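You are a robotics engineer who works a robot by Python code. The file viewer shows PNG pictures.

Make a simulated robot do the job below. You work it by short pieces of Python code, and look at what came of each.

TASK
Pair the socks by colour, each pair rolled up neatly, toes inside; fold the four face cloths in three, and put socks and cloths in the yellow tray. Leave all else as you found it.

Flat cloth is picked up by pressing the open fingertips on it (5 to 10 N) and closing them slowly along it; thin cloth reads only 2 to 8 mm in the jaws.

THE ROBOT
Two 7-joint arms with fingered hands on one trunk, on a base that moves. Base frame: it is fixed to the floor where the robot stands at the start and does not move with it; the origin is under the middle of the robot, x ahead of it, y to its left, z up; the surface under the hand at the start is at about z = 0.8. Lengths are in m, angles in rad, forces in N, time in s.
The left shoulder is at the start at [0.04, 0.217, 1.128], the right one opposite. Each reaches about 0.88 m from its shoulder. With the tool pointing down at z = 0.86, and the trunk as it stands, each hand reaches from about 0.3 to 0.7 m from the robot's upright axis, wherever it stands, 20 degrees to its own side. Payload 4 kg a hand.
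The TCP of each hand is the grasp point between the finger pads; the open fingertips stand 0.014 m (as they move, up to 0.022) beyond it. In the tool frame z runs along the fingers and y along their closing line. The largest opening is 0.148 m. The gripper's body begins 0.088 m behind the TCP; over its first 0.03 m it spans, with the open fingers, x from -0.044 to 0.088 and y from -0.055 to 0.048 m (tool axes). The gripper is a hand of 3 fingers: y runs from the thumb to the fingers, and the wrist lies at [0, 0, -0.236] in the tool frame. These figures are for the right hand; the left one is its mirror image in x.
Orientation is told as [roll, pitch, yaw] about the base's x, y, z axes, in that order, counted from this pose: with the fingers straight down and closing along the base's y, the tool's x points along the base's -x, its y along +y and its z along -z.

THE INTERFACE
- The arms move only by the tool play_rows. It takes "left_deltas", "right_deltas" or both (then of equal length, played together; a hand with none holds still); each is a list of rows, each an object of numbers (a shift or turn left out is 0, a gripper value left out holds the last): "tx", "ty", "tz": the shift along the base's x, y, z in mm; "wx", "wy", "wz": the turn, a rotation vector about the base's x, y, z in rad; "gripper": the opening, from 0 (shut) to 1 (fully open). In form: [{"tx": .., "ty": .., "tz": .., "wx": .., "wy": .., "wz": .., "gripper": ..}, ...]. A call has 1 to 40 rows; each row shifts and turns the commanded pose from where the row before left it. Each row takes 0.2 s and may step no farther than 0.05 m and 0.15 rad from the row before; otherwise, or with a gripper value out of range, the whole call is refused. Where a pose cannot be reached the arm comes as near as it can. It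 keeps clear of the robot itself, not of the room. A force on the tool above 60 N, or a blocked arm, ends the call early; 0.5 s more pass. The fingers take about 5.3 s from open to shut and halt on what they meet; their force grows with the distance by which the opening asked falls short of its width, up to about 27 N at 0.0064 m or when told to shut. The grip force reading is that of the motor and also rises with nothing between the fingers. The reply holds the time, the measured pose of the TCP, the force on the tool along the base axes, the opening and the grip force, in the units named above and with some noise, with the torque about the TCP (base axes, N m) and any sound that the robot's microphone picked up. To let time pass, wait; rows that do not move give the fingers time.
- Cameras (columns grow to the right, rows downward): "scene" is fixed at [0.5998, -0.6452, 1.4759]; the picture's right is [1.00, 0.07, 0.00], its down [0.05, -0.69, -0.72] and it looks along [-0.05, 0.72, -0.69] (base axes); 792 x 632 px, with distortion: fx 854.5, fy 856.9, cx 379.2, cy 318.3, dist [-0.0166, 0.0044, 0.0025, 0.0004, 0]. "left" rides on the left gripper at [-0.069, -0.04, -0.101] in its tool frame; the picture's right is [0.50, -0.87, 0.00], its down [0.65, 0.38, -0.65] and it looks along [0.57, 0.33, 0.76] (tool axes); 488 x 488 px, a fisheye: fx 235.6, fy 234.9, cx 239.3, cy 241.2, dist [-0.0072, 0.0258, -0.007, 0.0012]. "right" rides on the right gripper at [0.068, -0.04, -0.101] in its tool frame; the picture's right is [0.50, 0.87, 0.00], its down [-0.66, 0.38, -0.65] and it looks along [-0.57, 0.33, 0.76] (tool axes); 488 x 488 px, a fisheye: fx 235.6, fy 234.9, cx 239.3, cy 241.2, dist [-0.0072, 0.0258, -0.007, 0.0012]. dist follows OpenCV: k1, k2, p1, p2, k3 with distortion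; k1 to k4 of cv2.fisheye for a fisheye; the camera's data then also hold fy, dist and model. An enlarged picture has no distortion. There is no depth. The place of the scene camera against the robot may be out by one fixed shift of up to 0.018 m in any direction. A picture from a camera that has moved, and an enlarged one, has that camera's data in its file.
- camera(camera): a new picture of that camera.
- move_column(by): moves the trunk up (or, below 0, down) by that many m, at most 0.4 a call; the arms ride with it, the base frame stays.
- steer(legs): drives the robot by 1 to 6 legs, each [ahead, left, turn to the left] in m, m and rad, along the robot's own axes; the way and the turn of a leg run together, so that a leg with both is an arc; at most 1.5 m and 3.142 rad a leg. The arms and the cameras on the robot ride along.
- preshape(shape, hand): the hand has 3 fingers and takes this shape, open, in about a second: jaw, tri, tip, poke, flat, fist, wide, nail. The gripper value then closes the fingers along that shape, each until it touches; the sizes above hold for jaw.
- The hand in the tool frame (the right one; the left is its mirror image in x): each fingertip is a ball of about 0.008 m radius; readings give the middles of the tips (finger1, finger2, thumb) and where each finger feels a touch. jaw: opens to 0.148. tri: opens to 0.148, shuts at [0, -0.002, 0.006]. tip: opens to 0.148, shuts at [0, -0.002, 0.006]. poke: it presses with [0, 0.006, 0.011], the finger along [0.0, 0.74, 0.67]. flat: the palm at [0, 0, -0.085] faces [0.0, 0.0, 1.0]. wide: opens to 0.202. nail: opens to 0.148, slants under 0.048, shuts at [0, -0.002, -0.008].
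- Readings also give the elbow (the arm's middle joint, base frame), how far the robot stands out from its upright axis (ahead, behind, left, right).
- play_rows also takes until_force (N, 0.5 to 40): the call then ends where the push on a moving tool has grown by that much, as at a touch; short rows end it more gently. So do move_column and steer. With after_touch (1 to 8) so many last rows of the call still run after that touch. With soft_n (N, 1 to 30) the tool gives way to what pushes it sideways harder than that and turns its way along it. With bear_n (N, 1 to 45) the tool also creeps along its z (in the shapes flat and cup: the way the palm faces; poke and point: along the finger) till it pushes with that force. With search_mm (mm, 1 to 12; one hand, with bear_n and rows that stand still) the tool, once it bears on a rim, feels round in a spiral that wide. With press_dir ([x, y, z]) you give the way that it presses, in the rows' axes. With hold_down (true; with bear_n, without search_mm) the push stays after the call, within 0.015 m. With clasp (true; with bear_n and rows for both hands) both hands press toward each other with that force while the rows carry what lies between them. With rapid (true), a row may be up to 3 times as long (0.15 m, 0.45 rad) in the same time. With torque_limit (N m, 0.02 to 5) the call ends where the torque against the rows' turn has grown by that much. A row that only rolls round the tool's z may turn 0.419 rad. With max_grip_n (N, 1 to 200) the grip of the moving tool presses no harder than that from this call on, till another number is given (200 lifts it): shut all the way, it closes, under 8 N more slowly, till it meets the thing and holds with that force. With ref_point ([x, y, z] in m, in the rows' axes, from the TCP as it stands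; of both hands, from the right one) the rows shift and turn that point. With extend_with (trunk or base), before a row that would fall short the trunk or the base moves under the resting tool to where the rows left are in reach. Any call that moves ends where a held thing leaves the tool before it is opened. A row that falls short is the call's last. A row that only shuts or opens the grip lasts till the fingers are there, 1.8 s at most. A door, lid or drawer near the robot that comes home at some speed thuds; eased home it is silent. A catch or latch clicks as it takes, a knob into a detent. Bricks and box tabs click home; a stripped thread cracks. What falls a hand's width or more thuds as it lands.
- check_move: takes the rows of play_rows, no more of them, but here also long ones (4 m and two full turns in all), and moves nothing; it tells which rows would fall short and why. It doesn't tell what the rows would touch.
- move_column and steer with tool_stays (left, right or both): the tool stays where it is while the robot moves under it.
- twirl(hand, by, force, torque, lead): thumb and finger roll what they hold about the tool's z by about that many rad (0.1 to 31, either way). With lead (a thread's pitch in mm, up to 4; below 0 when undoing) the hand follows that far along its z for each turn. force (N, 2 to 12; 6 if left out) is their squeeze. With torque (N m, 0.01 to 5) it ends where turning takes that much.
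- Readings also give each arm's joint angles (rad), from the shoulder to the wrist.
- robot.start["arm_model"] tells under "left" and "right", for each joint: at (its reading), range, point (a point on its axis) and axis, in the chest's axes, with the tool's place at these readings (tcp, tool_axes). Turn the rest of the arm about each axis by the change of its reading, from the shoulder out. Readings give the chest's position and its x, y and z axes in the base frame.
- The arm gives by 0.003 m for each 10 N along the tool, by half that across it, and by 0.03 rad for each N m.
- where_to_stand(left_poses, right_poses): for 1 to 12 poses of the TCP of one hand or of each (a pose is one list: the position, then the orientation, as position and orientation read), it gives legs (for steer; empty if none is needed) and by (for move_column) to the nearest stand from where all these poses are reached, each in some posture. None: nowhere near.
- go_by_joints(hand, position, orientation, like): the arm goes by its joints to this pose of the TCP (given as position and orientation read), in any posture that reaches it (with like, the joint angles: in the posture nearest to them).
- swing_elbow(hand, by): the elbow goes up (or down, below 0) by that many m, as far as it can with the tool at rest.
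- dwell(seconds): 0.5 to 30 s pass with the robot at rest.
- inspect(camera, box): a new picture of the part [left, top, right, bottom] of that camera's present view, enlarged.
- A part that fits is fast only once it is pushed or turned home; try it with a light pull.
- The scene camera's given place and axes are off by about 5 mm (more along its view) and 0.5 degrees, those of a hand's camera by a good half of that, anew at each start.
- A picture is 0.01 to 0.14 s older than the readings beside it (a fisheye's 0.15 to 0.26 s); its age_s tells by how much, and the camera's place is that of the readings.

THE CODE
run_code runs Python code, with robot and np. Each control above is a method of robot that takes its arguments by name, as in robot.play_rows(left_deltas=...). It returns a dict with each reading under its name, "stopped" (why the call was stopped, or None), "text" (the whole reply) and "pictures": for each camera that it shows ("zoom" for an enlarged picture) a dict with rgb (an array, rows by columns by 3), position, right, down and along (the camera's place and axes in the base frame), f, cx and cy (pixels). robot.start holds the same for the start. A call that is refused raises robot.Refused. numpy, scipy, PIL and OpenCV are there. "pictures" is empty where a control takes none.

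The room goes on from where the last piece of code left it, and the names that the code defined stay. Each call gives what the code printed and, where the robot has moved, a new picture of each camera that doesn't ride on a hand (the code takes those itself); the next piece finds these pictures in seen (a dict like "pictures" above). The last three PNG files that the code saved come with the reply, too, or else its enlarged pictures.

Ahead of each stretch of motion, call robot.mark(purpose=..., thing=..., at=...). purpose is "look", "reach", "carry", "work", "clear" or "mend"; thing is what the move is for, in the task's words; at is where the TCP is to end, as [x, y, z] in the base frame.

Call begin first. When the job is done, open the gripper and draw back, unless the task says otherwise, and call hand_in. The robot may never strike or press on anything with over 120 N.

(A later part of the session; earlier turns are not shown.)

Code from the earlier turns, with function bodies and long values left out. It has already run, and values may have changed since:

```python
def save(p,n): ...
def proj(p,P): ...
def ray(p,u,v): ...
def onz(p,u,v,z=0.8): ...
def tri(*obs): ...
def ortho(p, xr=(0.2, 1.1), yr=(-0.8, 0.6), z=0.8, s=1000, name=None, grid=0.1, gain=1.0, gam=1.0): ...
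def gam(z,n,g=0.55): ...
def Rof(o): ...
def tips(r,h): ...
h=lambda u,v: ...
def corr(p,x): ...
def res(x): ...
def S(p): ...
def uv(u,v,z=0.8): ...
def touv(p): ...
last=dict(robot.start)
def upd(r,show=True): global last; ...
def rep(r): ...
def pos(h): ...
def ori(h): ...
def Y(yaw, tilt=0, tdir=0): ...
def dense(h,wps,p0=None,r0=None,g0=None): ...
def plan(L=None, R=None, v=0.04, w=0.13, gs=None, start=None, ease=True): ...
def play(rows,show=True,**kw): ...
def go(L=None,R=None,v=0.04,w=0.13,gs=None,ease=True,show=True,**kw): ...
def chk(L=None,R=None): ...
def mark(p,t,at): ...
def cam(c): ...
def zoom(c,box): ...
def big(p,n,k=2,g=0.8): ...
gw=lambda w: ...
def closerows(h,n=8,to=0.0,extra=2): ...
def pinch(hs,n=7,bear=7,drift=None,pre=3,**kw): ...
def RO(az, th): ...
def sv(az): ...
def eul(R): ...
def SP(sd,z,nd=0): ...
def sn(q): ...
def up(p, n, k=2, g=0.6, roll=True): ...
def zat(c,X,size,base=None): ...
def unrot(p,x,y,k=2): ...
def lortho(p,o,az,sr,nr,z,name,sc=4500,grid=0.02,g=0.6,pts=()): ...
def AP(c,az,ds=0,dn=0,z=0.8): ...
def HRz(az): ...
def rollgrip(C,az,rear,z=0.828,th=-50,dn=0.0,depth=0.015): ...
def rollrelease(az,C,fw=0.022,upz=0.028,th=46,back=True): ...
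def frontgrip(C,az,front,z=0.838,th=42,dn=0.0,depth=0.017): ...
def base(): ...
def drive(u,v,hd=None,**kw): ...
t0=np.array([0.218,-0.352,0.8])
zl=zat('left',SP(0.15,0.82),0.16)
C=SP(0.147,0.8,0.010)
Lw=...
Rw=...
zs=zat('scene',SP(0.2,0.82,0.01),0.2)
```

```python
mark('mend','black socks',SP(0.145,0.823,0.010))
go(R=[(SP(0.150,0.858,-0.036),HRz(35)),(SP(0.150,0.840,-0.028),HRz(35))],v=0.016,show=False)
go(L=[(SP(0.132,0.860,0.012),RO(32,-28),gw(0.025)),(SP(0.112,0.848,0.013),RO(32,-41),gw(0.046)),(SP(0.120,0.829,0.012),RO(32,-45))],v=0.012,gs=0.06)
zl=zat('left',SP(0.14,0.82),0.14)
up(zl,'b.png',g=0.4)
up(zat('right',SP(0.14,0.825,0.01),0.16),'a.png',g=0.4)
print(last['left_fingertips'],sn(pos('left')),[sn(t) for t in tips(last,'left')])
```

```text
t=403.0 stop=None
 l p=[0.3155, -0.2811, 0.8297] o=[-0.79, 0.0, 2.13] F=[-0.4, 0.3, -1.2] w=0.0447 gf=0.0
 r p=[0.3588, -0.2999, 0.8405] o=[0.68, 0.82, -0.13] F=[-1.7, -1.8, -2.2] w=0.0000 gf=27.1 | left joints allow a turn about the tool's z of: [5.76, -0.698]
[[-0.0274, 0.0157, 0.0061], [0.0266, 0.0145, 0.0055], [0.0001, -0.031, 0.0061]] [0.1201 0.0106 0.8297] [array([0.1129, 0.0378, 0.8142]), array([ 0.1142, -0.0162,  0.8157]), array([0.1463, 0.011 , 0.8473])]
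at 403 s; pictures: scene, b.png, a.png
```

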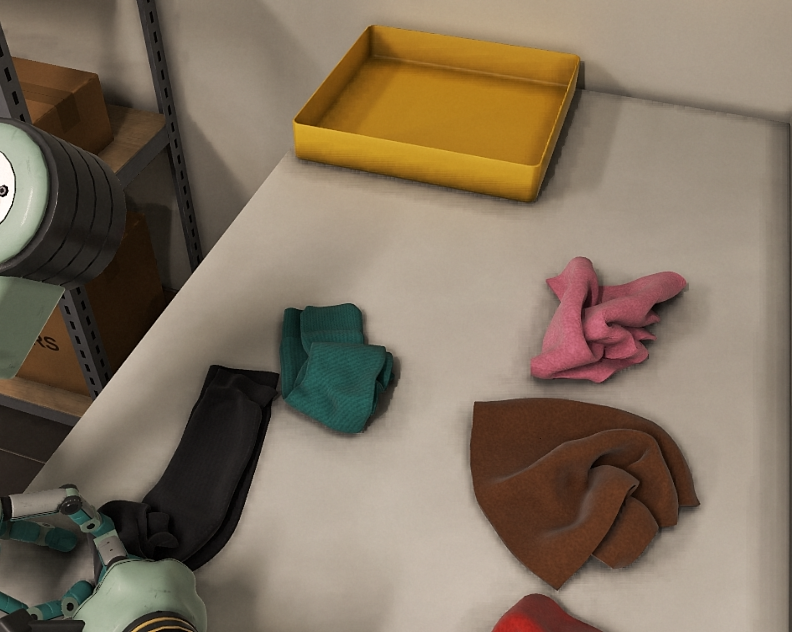

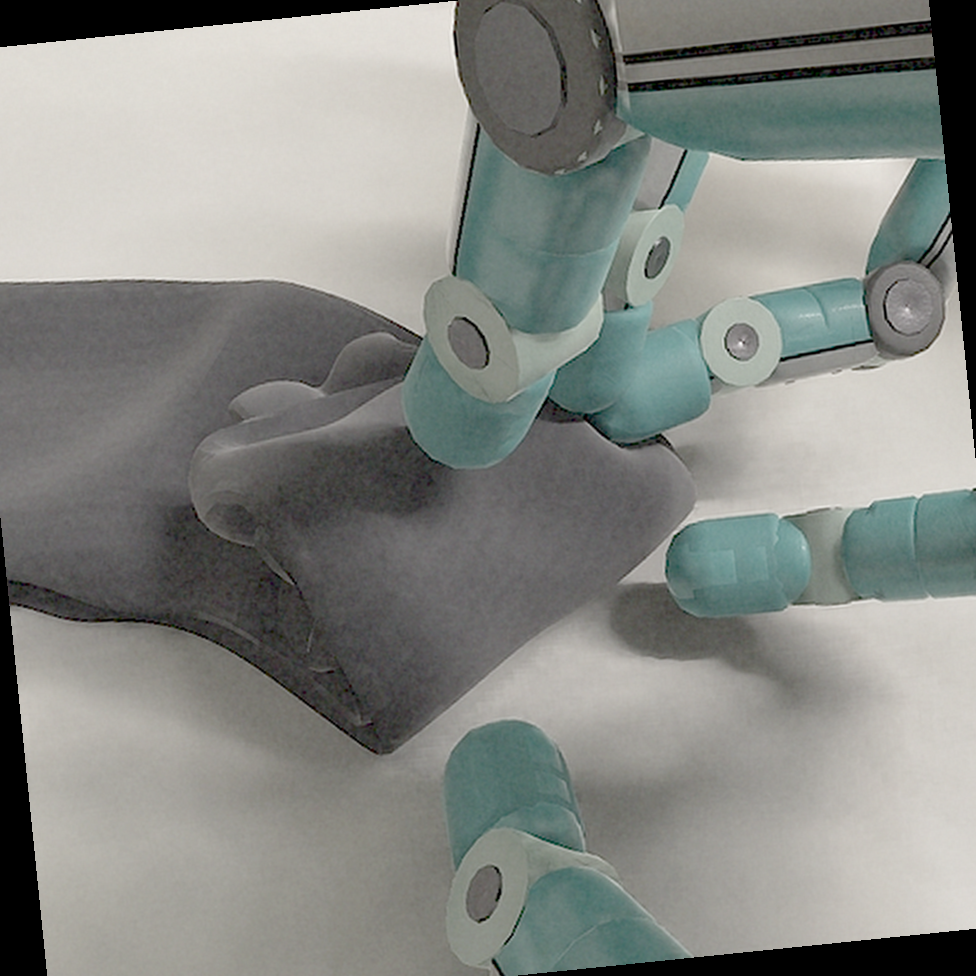

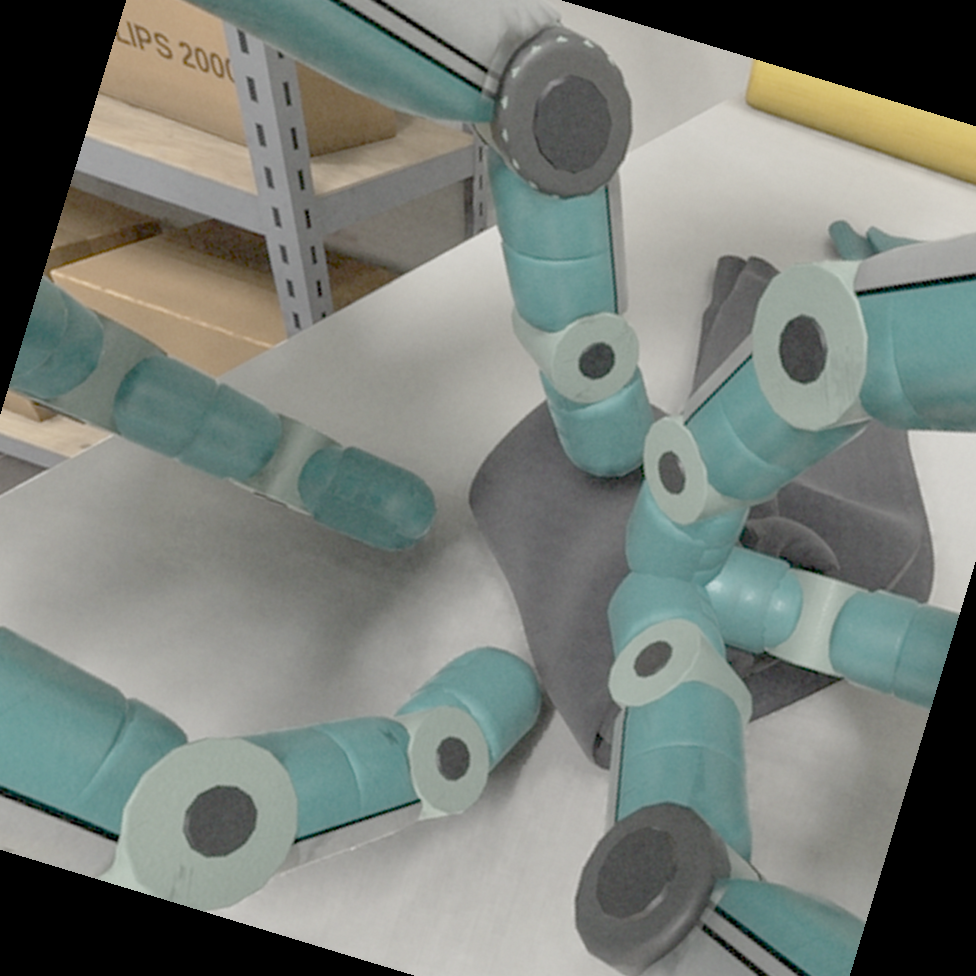

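```python
go(L=[(SP(0.131,0.824,0.011),None,gw(0.039)),(SP(0.145,0.821,0.010),None,0.0)],v=0.004,gs=0.045,ease=False)
up(zat('left',SP(0.145,0.82),0.14),'b.png',g=0.4)
print(last['left_fingertips']); print([l for l in last['text'].split('\n') if 'touch' in l or 'feel' in l])
```

```text
t=405.2 stop=None
 l p=[0.3372, -0.2685, 0.8217] o=[-0.79, 0.0, 2.13] F=[-1.0, -0.1, -0.9] w=0.0218 gf=27.2
 r p=[0.3588, -0.2999, 0.8405] o=[0.68, 0.82, -0.13] F=[-1.1, -1.7, -2.0] w=0.0000 gf=26.9 | left joints allow a turn about the tool's z of: [5.585, -0.698]
[[-0.008, 0.0052, 0.0007], [0.0084, 0.0046, 0.0008], [-0.0008, -0.0124, 0.0022]]
[]
at 406 s; pictures: scene, b.png
```

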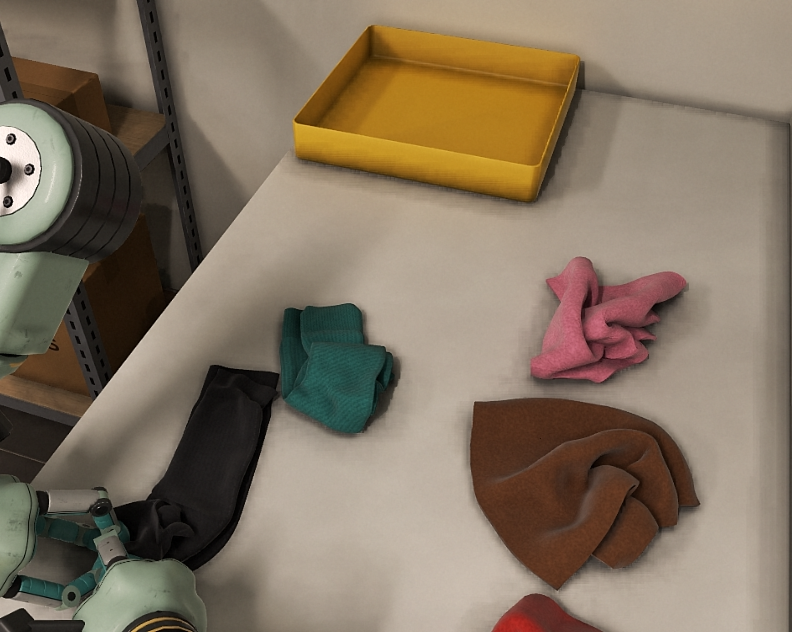

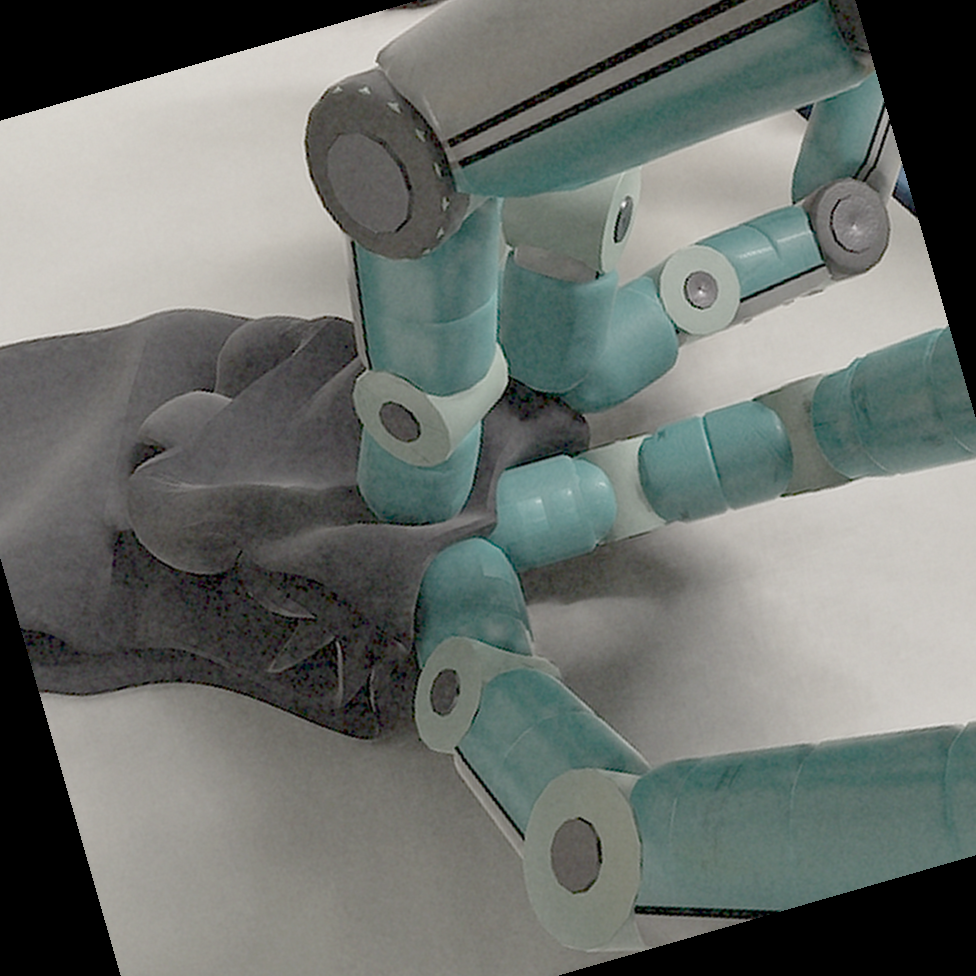

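```python
mark('work','black socks',SP(0.228,0.841,0.025))
Lw=[(SP(0.145,0.825,0.010),RO(32,-44)),(SP(0.152,0.846,0.010),RO(36,-22)),(SP(0.173,0.861,0.009),RO(44,8)),(SP(0.204,0.860,0.014),RO(53,36)),(SP(0.228,0.843,0.025),RO(61,56))]
Rw=[(SP(0.15,0.858,-0.048),HRz(35)),(SP(0.155,0.866,-0.08),HRz(35)),(SP(0.165,0.868,-0.10),HRz(35)),(SP(0.175,0.868,-0.10),HRz(38)),(SP(0.185,0.868,-0.09),HRz(42))]
r=go(L=Lw,R=Rw,v=0.014)
zs=zat('scene',SP(0.2,0.82,0.01),0.2)
up(zat('right',SP(0.195,0.825,0.01),0.16),'a.png',g=0.4)
up(zat('left',SP(0.195,0.82,0.01),0.14),'b.png',g=0.4)
lortho(zs,t0,31,(0.1,0.32),(-0.07,0.09),0.82,'c.png',sc=4200,g=0.45)
```

```text
t=408.5 stop=None
 l p=[0.3609, -0.2555, 0.8597] o=[0.12, 0.0, 2.34] F=[-0.3, 0.4, 0.5] w=0.0182 gf=27.1
 r p=[0.41, -0.351, 0.8694] o=[0.68, 0.82, -0.14] F=[-2.1, -1.7, -3.1] w=0.0020 gf=3.4 | right hand out of reach, approached as far as the arm can: row 10 (row 10: the arm is stretched; short by 0.005 m and 0.0 rad) ; left joints allow a turn about the tool's z of: [4.712, -1.92] ; right joints allow a turn about the tool's z of: [1.571, -4.538]
at 409 s; pictures: scene, a.png, b.png, c.png
```

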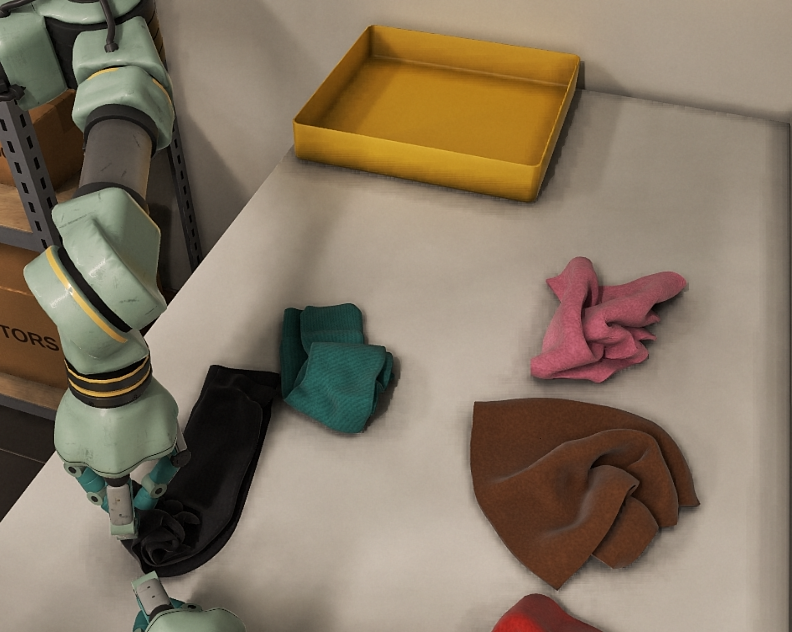

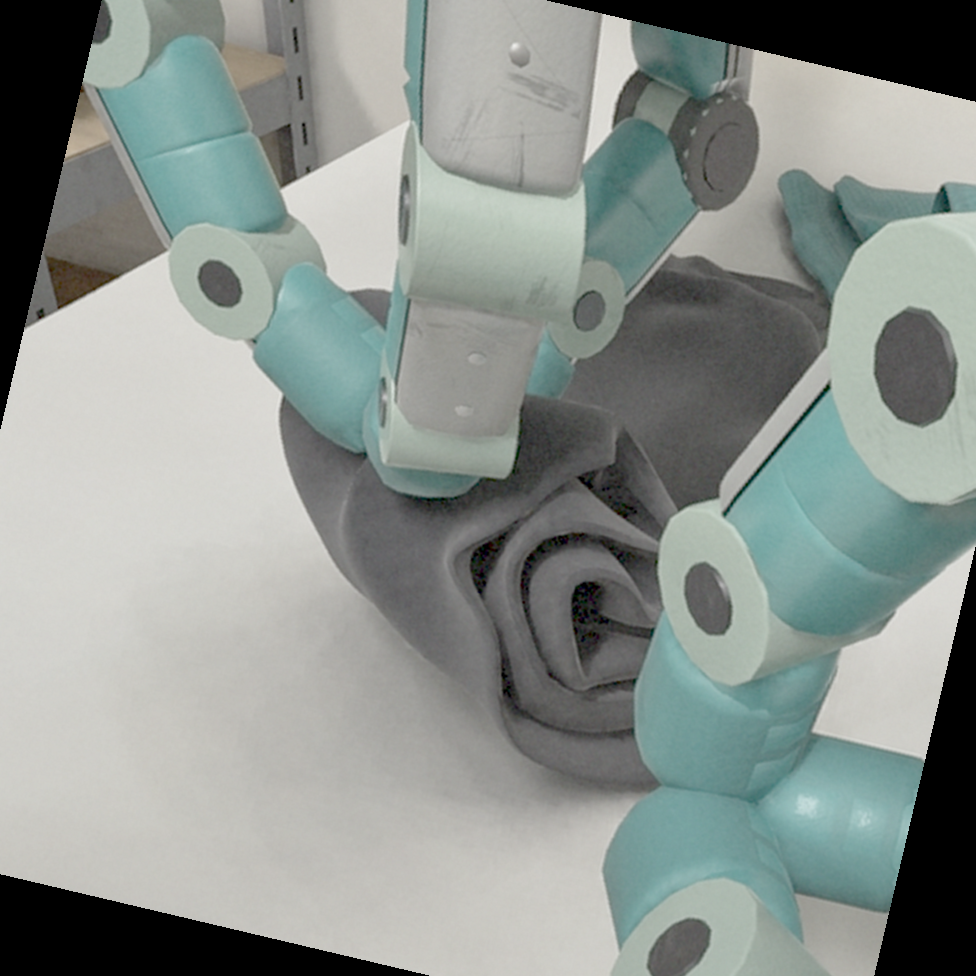

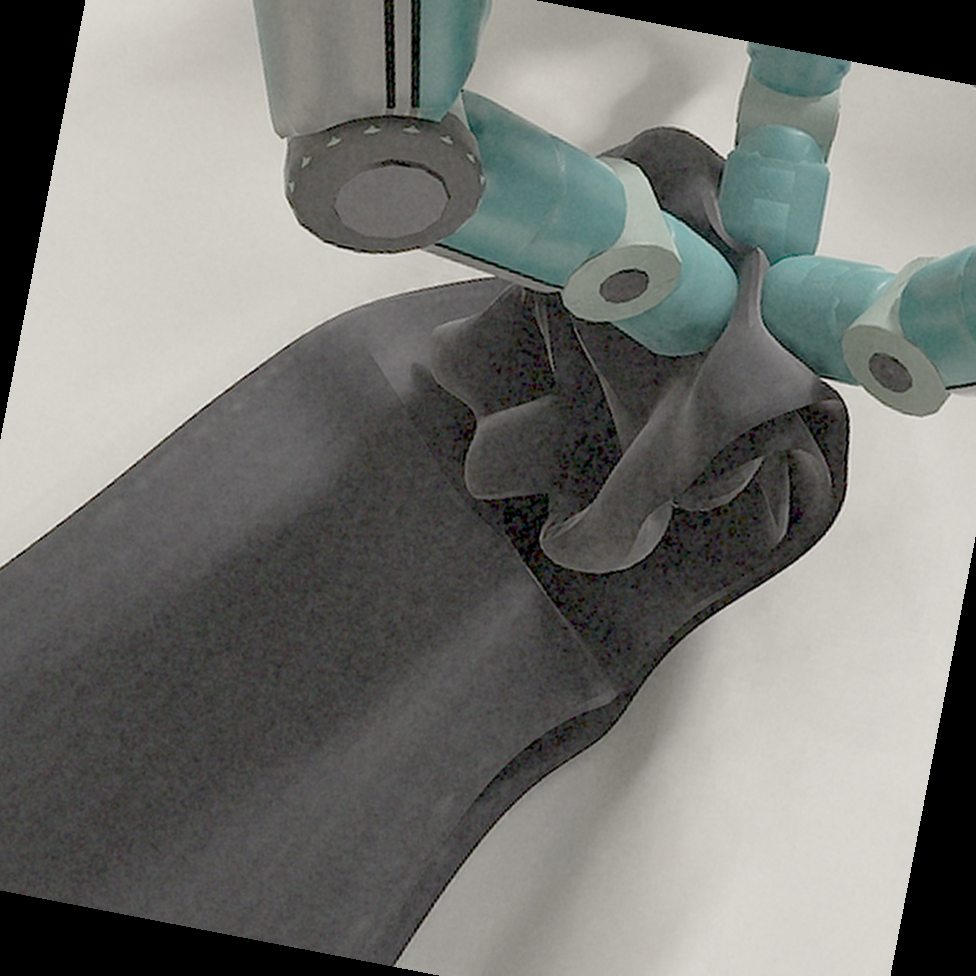

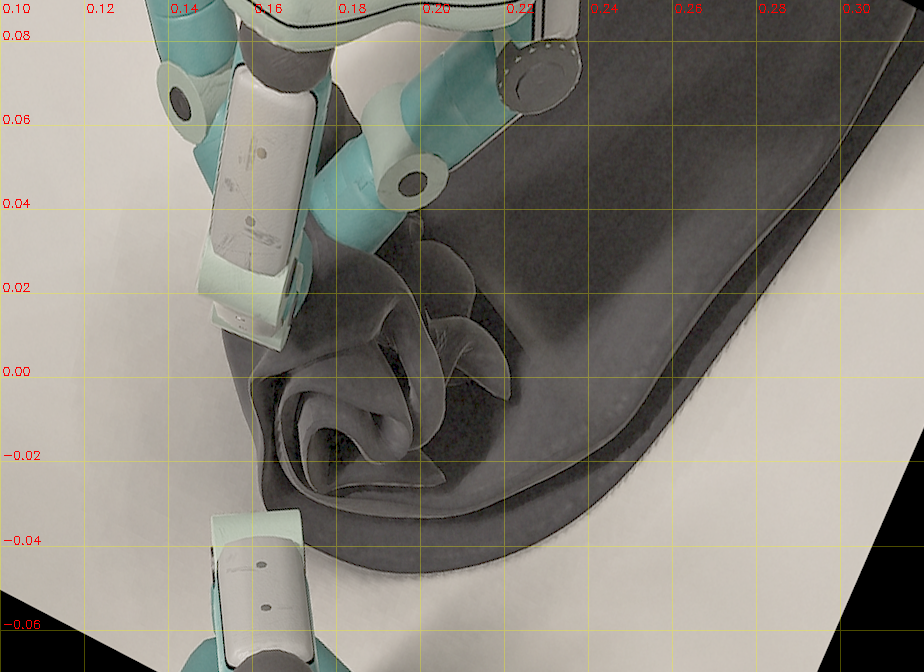

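```python
r=go(L=Lw[3:],v=0.014)
zs=zat('scene',SP(0.2,0.82,0.01),0.2)
up(zat('right',SP(0.195,0.825,0.01),0.16),'a.png',g=0.4)
up(zat('left',SP(0.195,0.82,0.01),0.14),'b.png',g=0.4)
lortho(zs,t0,31,(0.1,0.32),(-0.07,0.09),0.82,'c.png',sc=4200,g=0.45)
```

```text
t=412.0 stop=None
 l p=[0.3994, -0.2131, 0.8443] o=[0.97, 0.0, 2.63] F=[1.0, -0.2, 0.4] w=0.0176 gf=26.5
 r p=[0.4099, -0.3507, 0.8693] o=[0.67, 0.82, -0.14] F=[-1.9, -1.8, -3.3] w=0.0000 gf=2.9 | left joints allow a turn about the tool's z of: [4.014, -2.443]
at 417 s; pictures: scene, a.png, b.png, c.png
```

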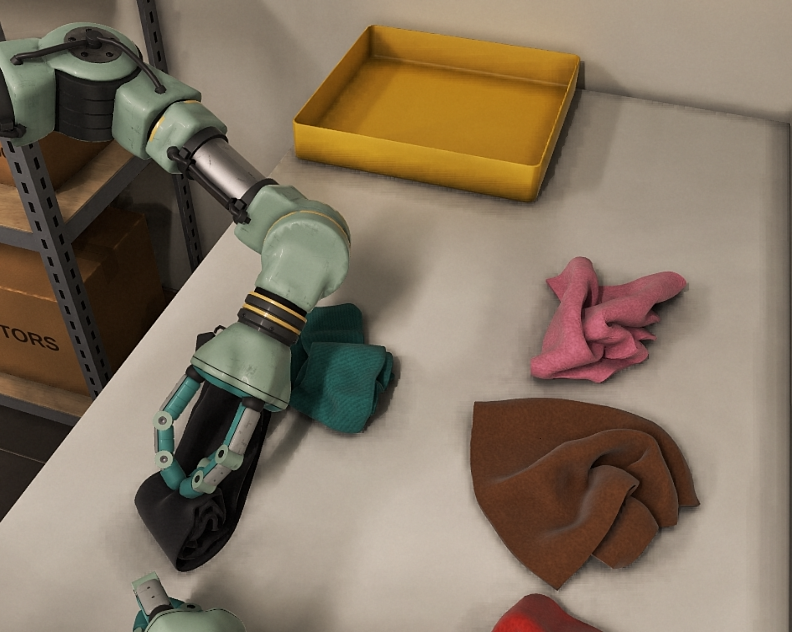

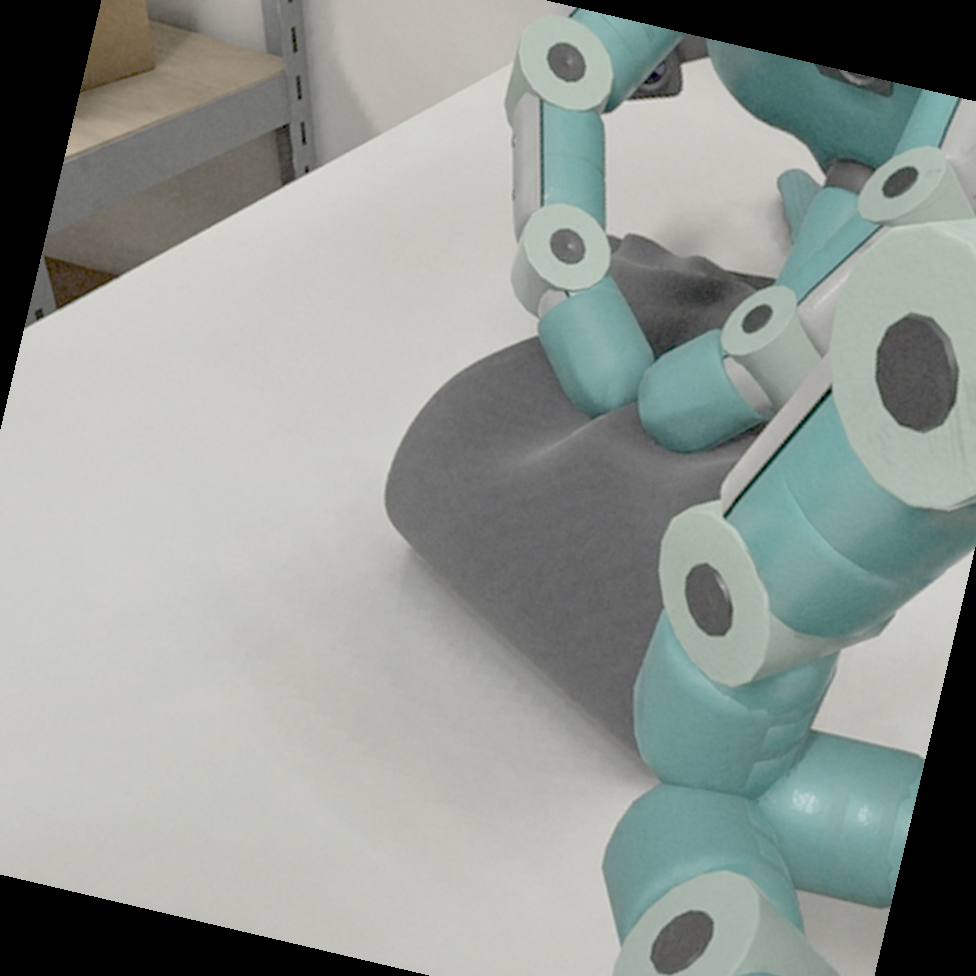

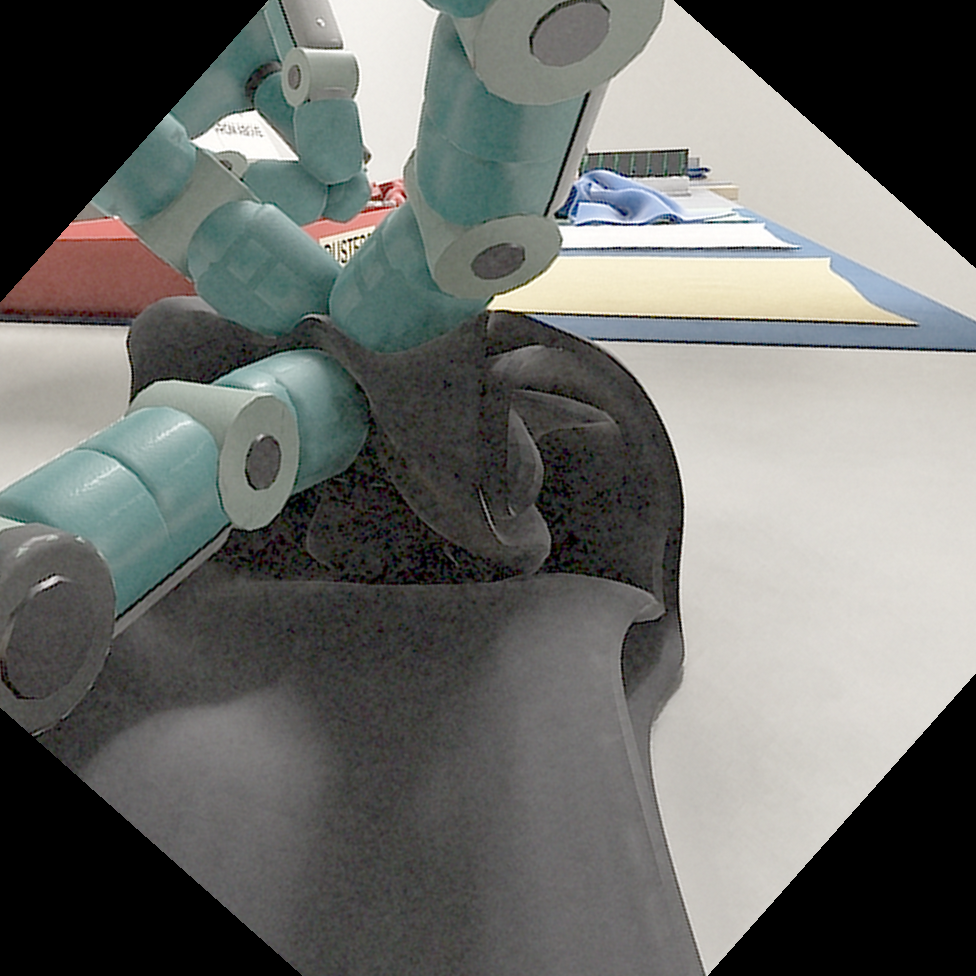

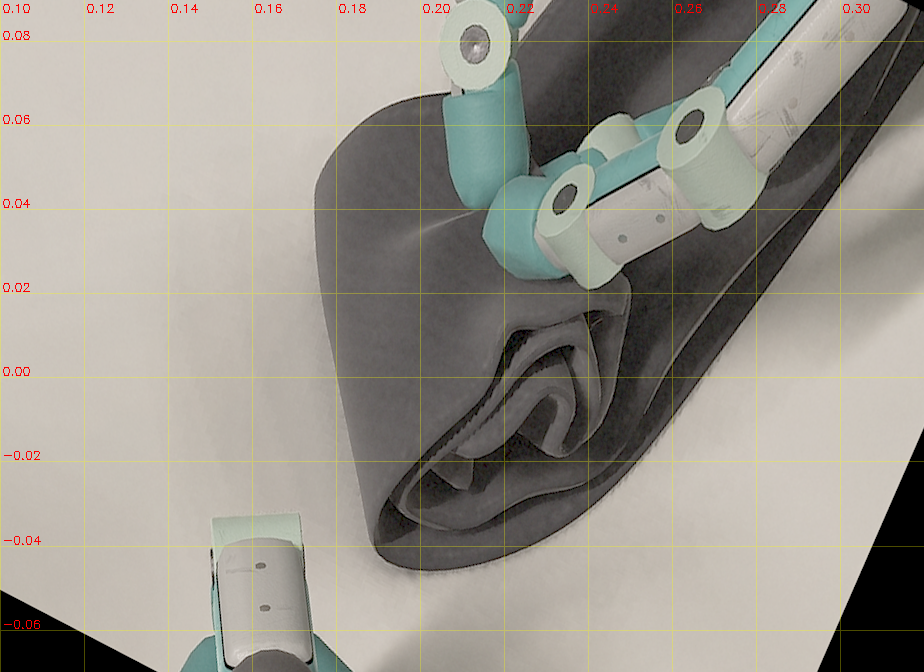

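```python
C=SP(0.207,0.8,0.003)
P0=pos('left')
mark('reach','black socks',AP(C,50,-0.025,0,0.9))
go(L=[(P0+0.004*sv(61)+[0,0,0.006],None,gw(0.024))],v=0.004,gs=0.05,ease=False,show=False)
Lw=[(P0+0.022*sv(61)+[0,0,0.028],RO(60,46)),(AP(C,55,0.015,0.0,0.915),RO(54,5),gw(0.046)),(AP(C,50,-0.025,-0.005,0.90),RO(48,-22))]
Rw=[(np.array([0.41,-0.44,0.90]),HRz(35)),(np.array([0.39,-0.55,0.94]),Y(0,25,-60)),(np.array([0.38,-0.60,0.96]),Y(20,5,-60))]
r=go(L=Lw,R=Rw,v=0.03)
zs=zat('scene',SP(0.21,0.82,0.02),0.2)
zl=zat('left',SP(0.21,0.82,0.01),0.16)
up(zl,'a.png',g=0.4)
lortho(zl,t0,31,(0.12,0.32),(-0.07,0.09),0.822,'b.png',sc=4200,g=0.45)
lortho(zs,t0,31,(0.12,0.32),(-0.07,0.09),0.822,'c.png',sc=4200,g=0.45)
```

```text
t=424.5 stop=None
 l p=[0.3817, -0.2653, 0.8994] o=[-0.39, -0.0, 2.41] F=[0.2, -0.1, -1.2] w=0.0442 gf=0.0
 r p=[0.3763, -0.6007, 0.9605] o=[0.08, 0.02, 0.35] F=[0.2, -1.1, -0.2] w=0.0000 gf=3.0 | left joints allow a turn about the tool's z of: [5.236, -1.396] ; right joints allow a turn about the tool's z of: [2.094, -4.363]
at 424 s; pictures: scene, a.png, b.png, c.png
```

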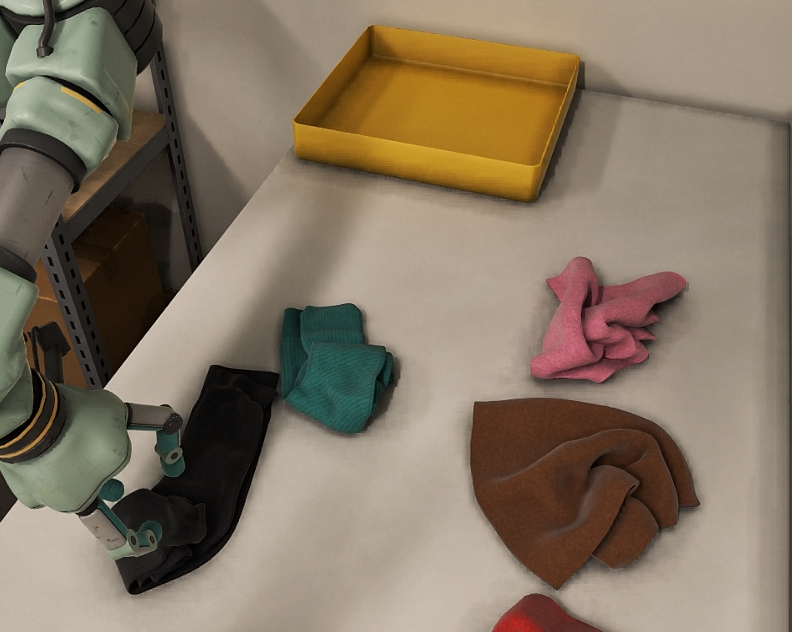

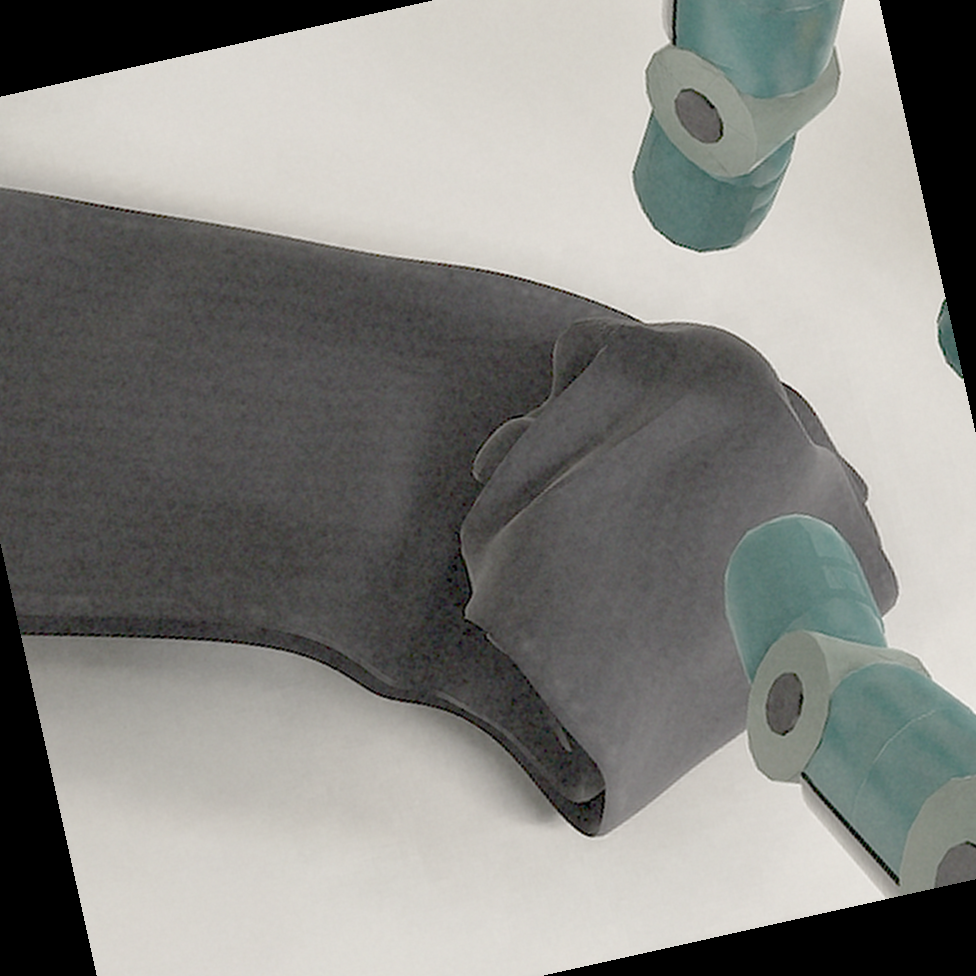

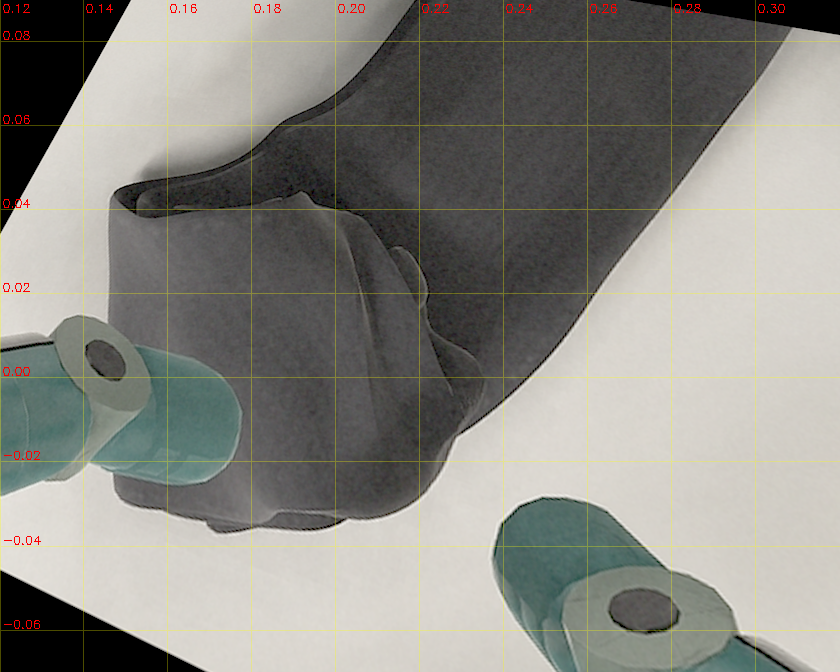

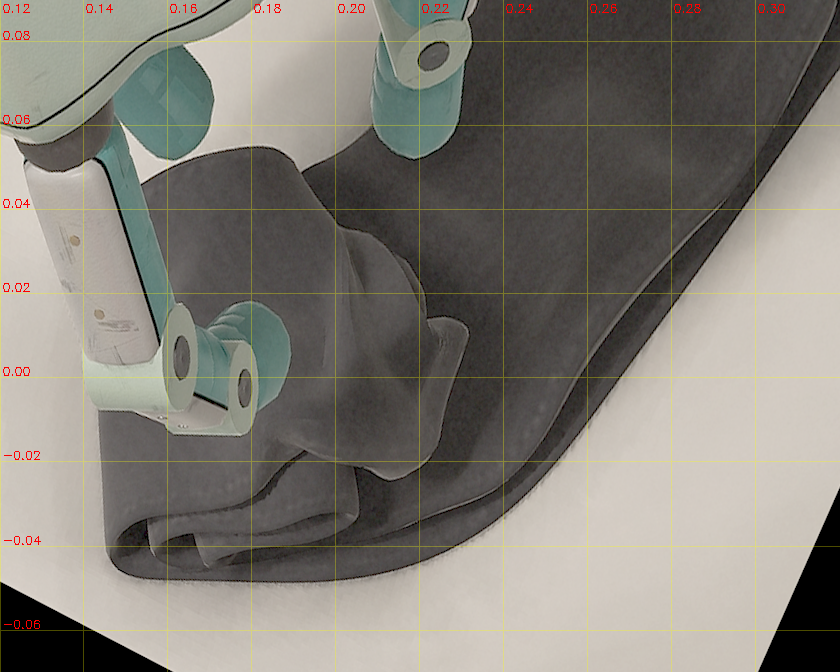

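```python
def rollgrip2(C,az,rear,z=0.829,th=-45,dn=0.0,depth=0.017,w0=0.044,thing='socks'):
    mark('reach',thing,AP(C,az,rear+depth,dn,z-0.008))
    go(L=[(AP(C,az,rear-0.018,dn+0.002,z+0.024),RO(az,th+5),gw(w0)),(AP(C,az,rear-0.008,dn,z),RO(az,th))],v=0.014,show=False)
    return go(L=[(AP(C,az,rear+0.003,dn,z-0.005),None,gw(w0-0.006)),(AP(C,az,rear+depth,dn,z-0.008),None,0.0)],v=0.004,gs=0.045,ease=False)
C=SP(0.18,0.8,0.001)
rollgrip2(C,32,-0.034,z=0.828,thing='black socks')
up(zat('left',SP(0.17,0.82),0.14),'b.png',g=0.4)
print(sn(pos('left')),last['left_fingertips'])
```

```text
t=429.5 stop=None
 l p=[0.3577, -0.2673, 0.8197] o=[-0.78, -0.0, 2.12] F=[-1.5, -0.3, -1.3] w=0.0188 gf=27.1
 r p=[0.3761, -0.6011, 0.9605] o=[0.08, 0.02, 0.35] F=[0.2, -0.7, -0.1] w=0.0000 gf=2.4 | left joints allow a turn about the tool's z of: [5.585, -0.698]
[1.634e-01 7.000e-04 8.197e-01] [[-0.0041, 0.0034, -0.0002], [0.0063, 0.0037, 0.0006], [-0.0002, -0.0113, 0.0038]]
at 430 s; pictures: scene, b.png
```

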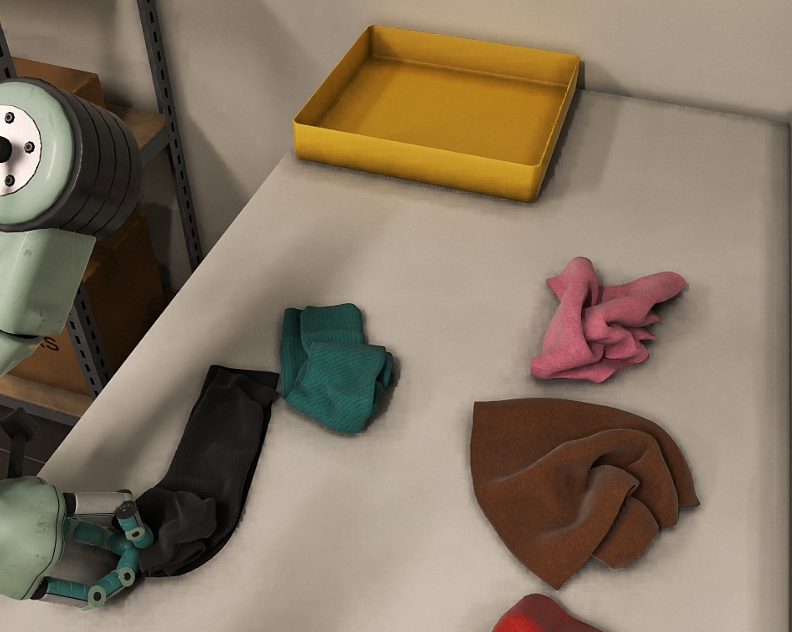

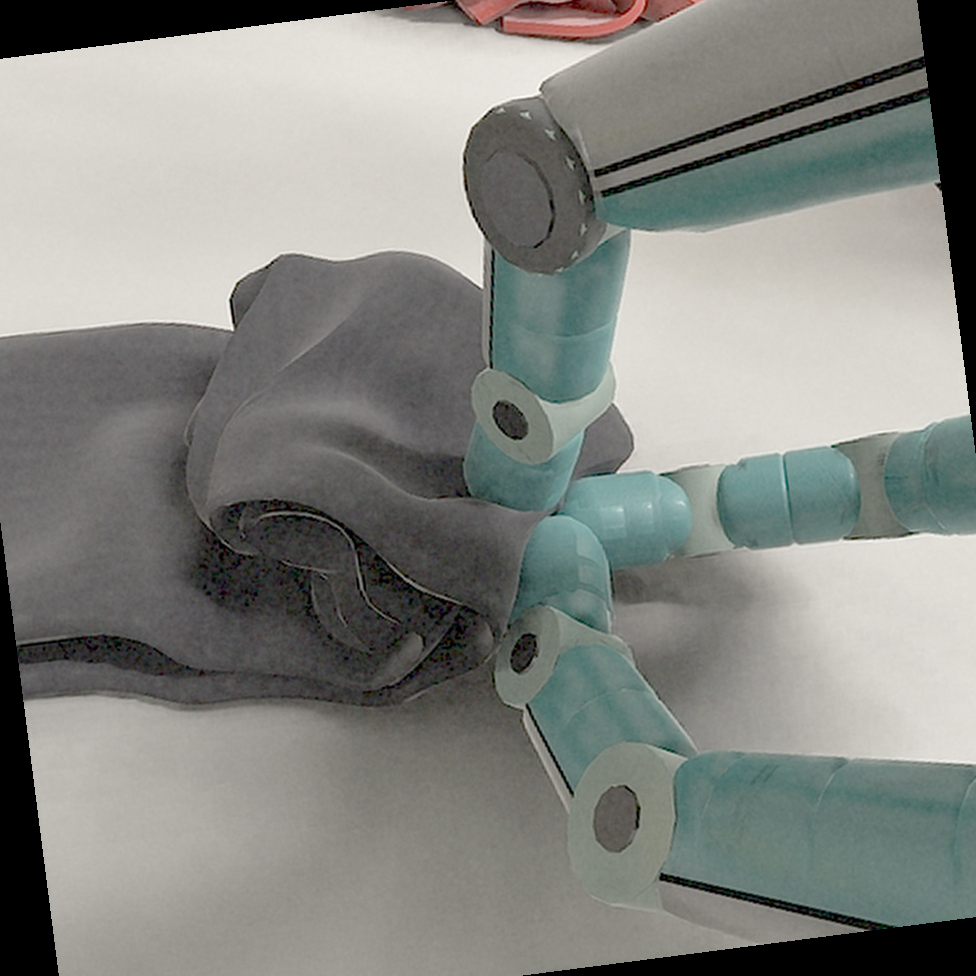

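```python
mark('work','black socks',SP(0.258,0.843,0.066))
Lw=[(SP(0.165,0.826,0.001),RO(33,-43)),(SP(0.176,0.852,0.003),RO(40,-20)),(SP(0.202,0.872,0.012),RO(54,10)),(SP(0.235,0.868,0.036),RO(70,38)),(SP(0.258,0.844,0.066),RO(82,56))]
r=go(L=Lw,v=0.015)
zs=zat('scene',SP(0.23,0.82,0.04),0.2)
up(zat('left',SP(0.235,0.82,0.035),0.14),'b.png',g=0.4)
big(zs,'a.png',k=1,g=0.45)
lortho(zs,t0,31,(0.14,0.34),(-0.06,0.12),0.822,'c.png',sc=4200,g=0.45)
```

```text
t=433.5 stop=None
 l p=[0.4057, -0.1613, 0.8437] o=[0.97, -0.0, 3.0] F=[0.4, 1.4, 0.6] w=0.0164 gf=27.2
 r p=[0.3768, -0.5998, 0.9605] o=[0.08, 0.02, 0.35] F=[0.4, -1.6, 0.2] w=0.0000 gf=3.2 | left joints allow a turn about the tool's z of: [4.189, -1.92]
at 433 s; pictures: scene, b.png, a.png, c.png
```

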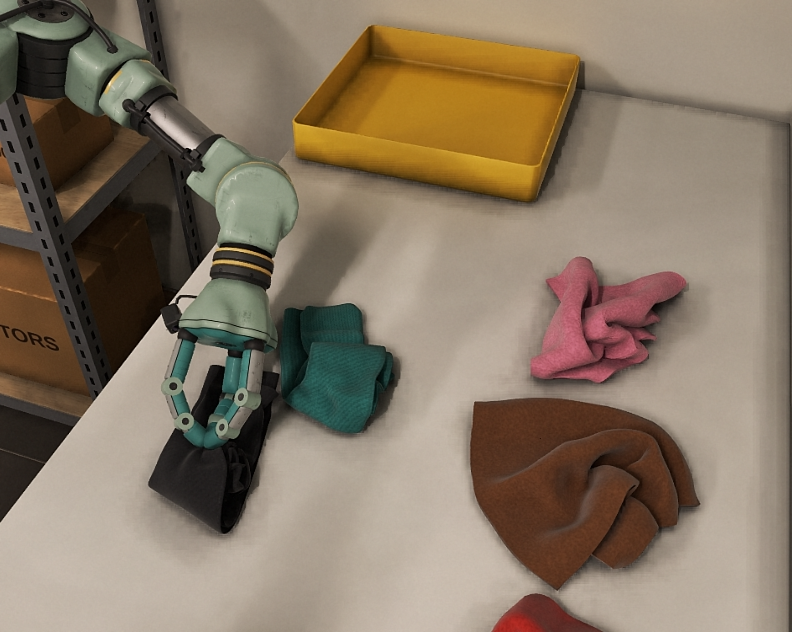

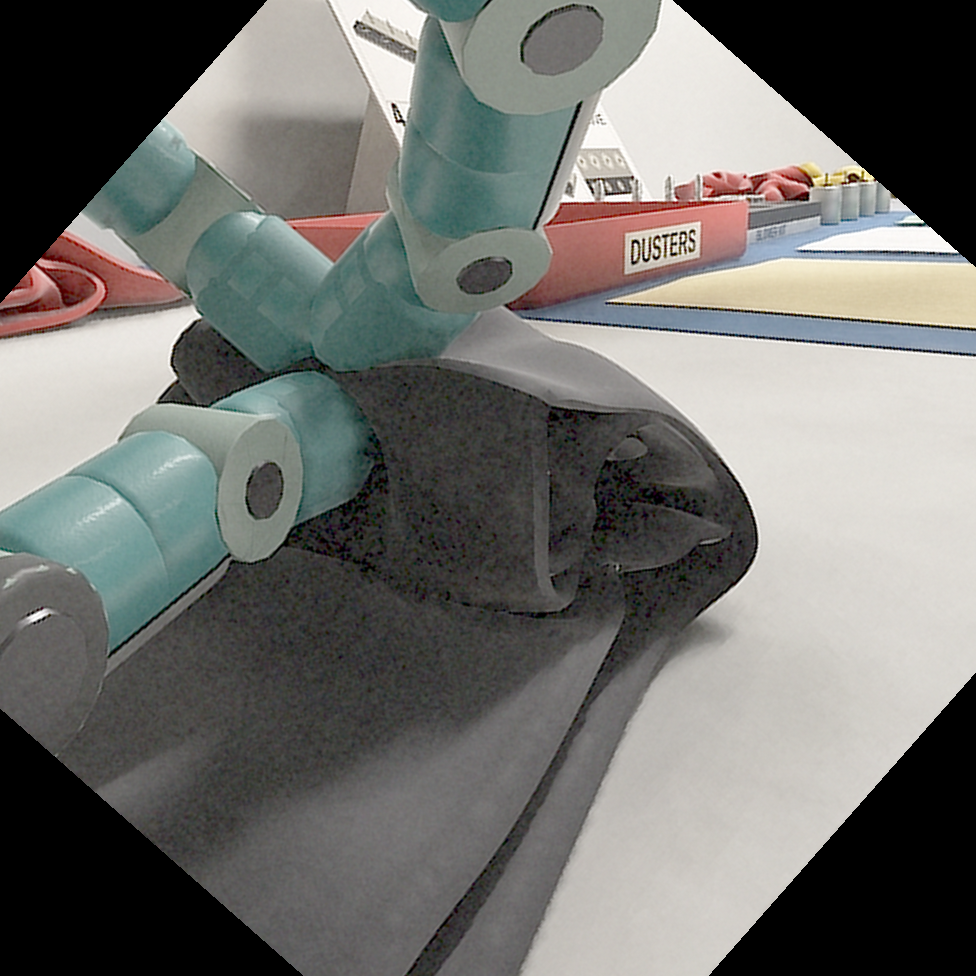

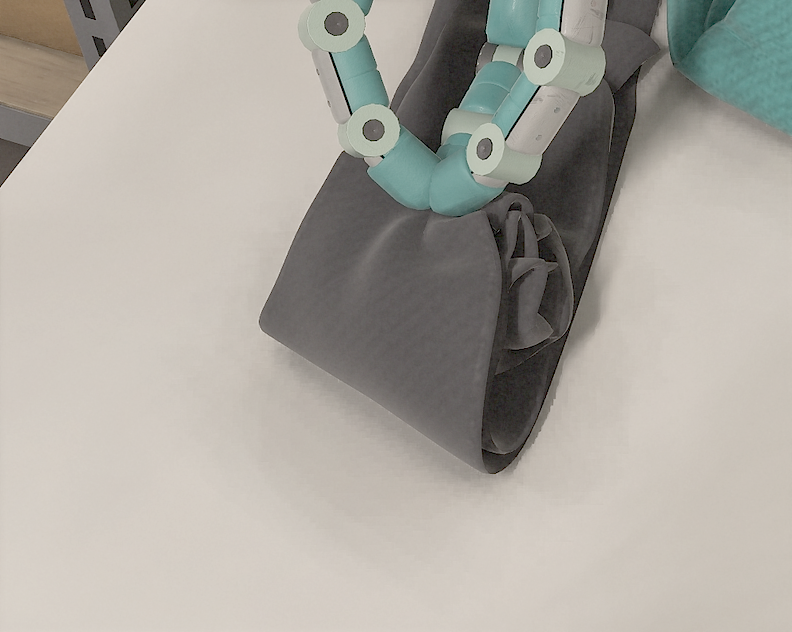

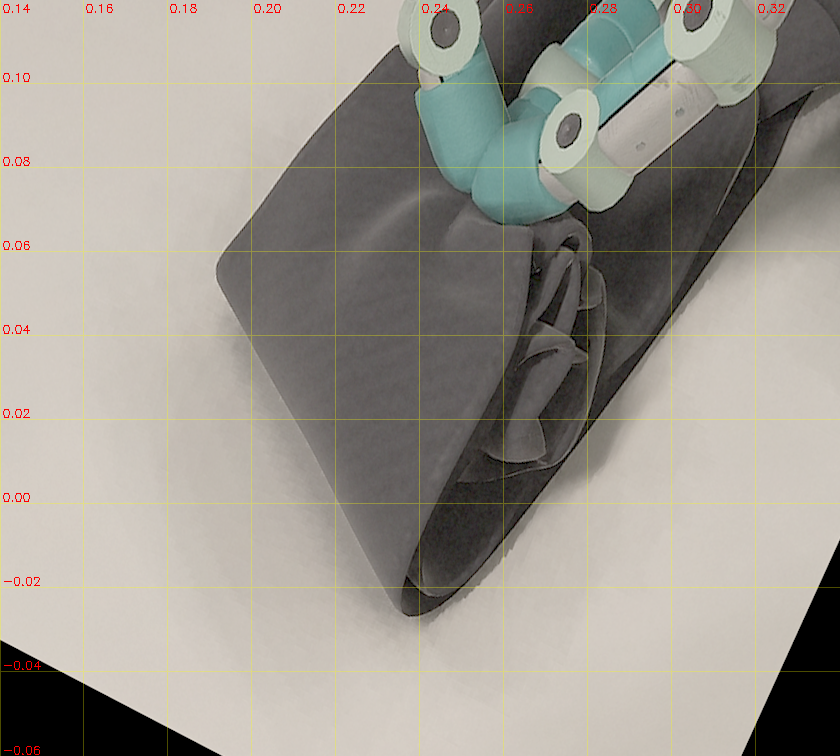

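```python
C=SP(0.232,0.8,0.032)
P0=pos('left')
mark('reach','black socks',AP(C,65,-0.03,0,0.9))
go(L=[(P0+0.004*sv(82)+[0,0,0.003],None,gw(0.026))],v=0.004,gs=0.05,ease=False,show=False)
Lw=[(P0+0.022*sv(82)+[0,0,0.028],RO(80,46)),(AP(C,70,0.015,0.0,0.915),RO(72,5),gw(0.044)),(AP(C,65,-0.03,0,0.90),RO(65,-22))]
r=go(L=Lw,v=0.022)
zs=zat('scene',SP(0.23,0.82,0.04),0.2)
zl=zat('left',SP(0.23,0.82,0.04),0.17)
up(zl,'a.png',g=0.4)
t1=np.array([0.405,-0.20,0.8])
lortho(zl,t1,88,(-0.1,0.12),(-0.08,0.08),0.822,'b.png',sc=4200,g=0.45)
lortho(zs,t1,88,(-0.1,0.12),(-0.08,0.08),0.822,'c.png',sc=4200,g=0.45)
```

```text
t=438.9 stop=None
 l p=[0.3878, -0.2334, 0.901] o=[-0.38, 0.0, 2.7] F=[0.1, -0.7, -1.3] w=0.0421 gf=0.1
 r p=[0.3766, -0.6004, 0.9605] o=[0.08, 0.02, 0.35] F=[0.6, -1.3, -0.2] w=0.0000 gf=2.8 | left joints allow a turn about the tool's z of: [5.411, -1.222]
at 439 s; pictures: scene, a.png, b.png, c.png
```

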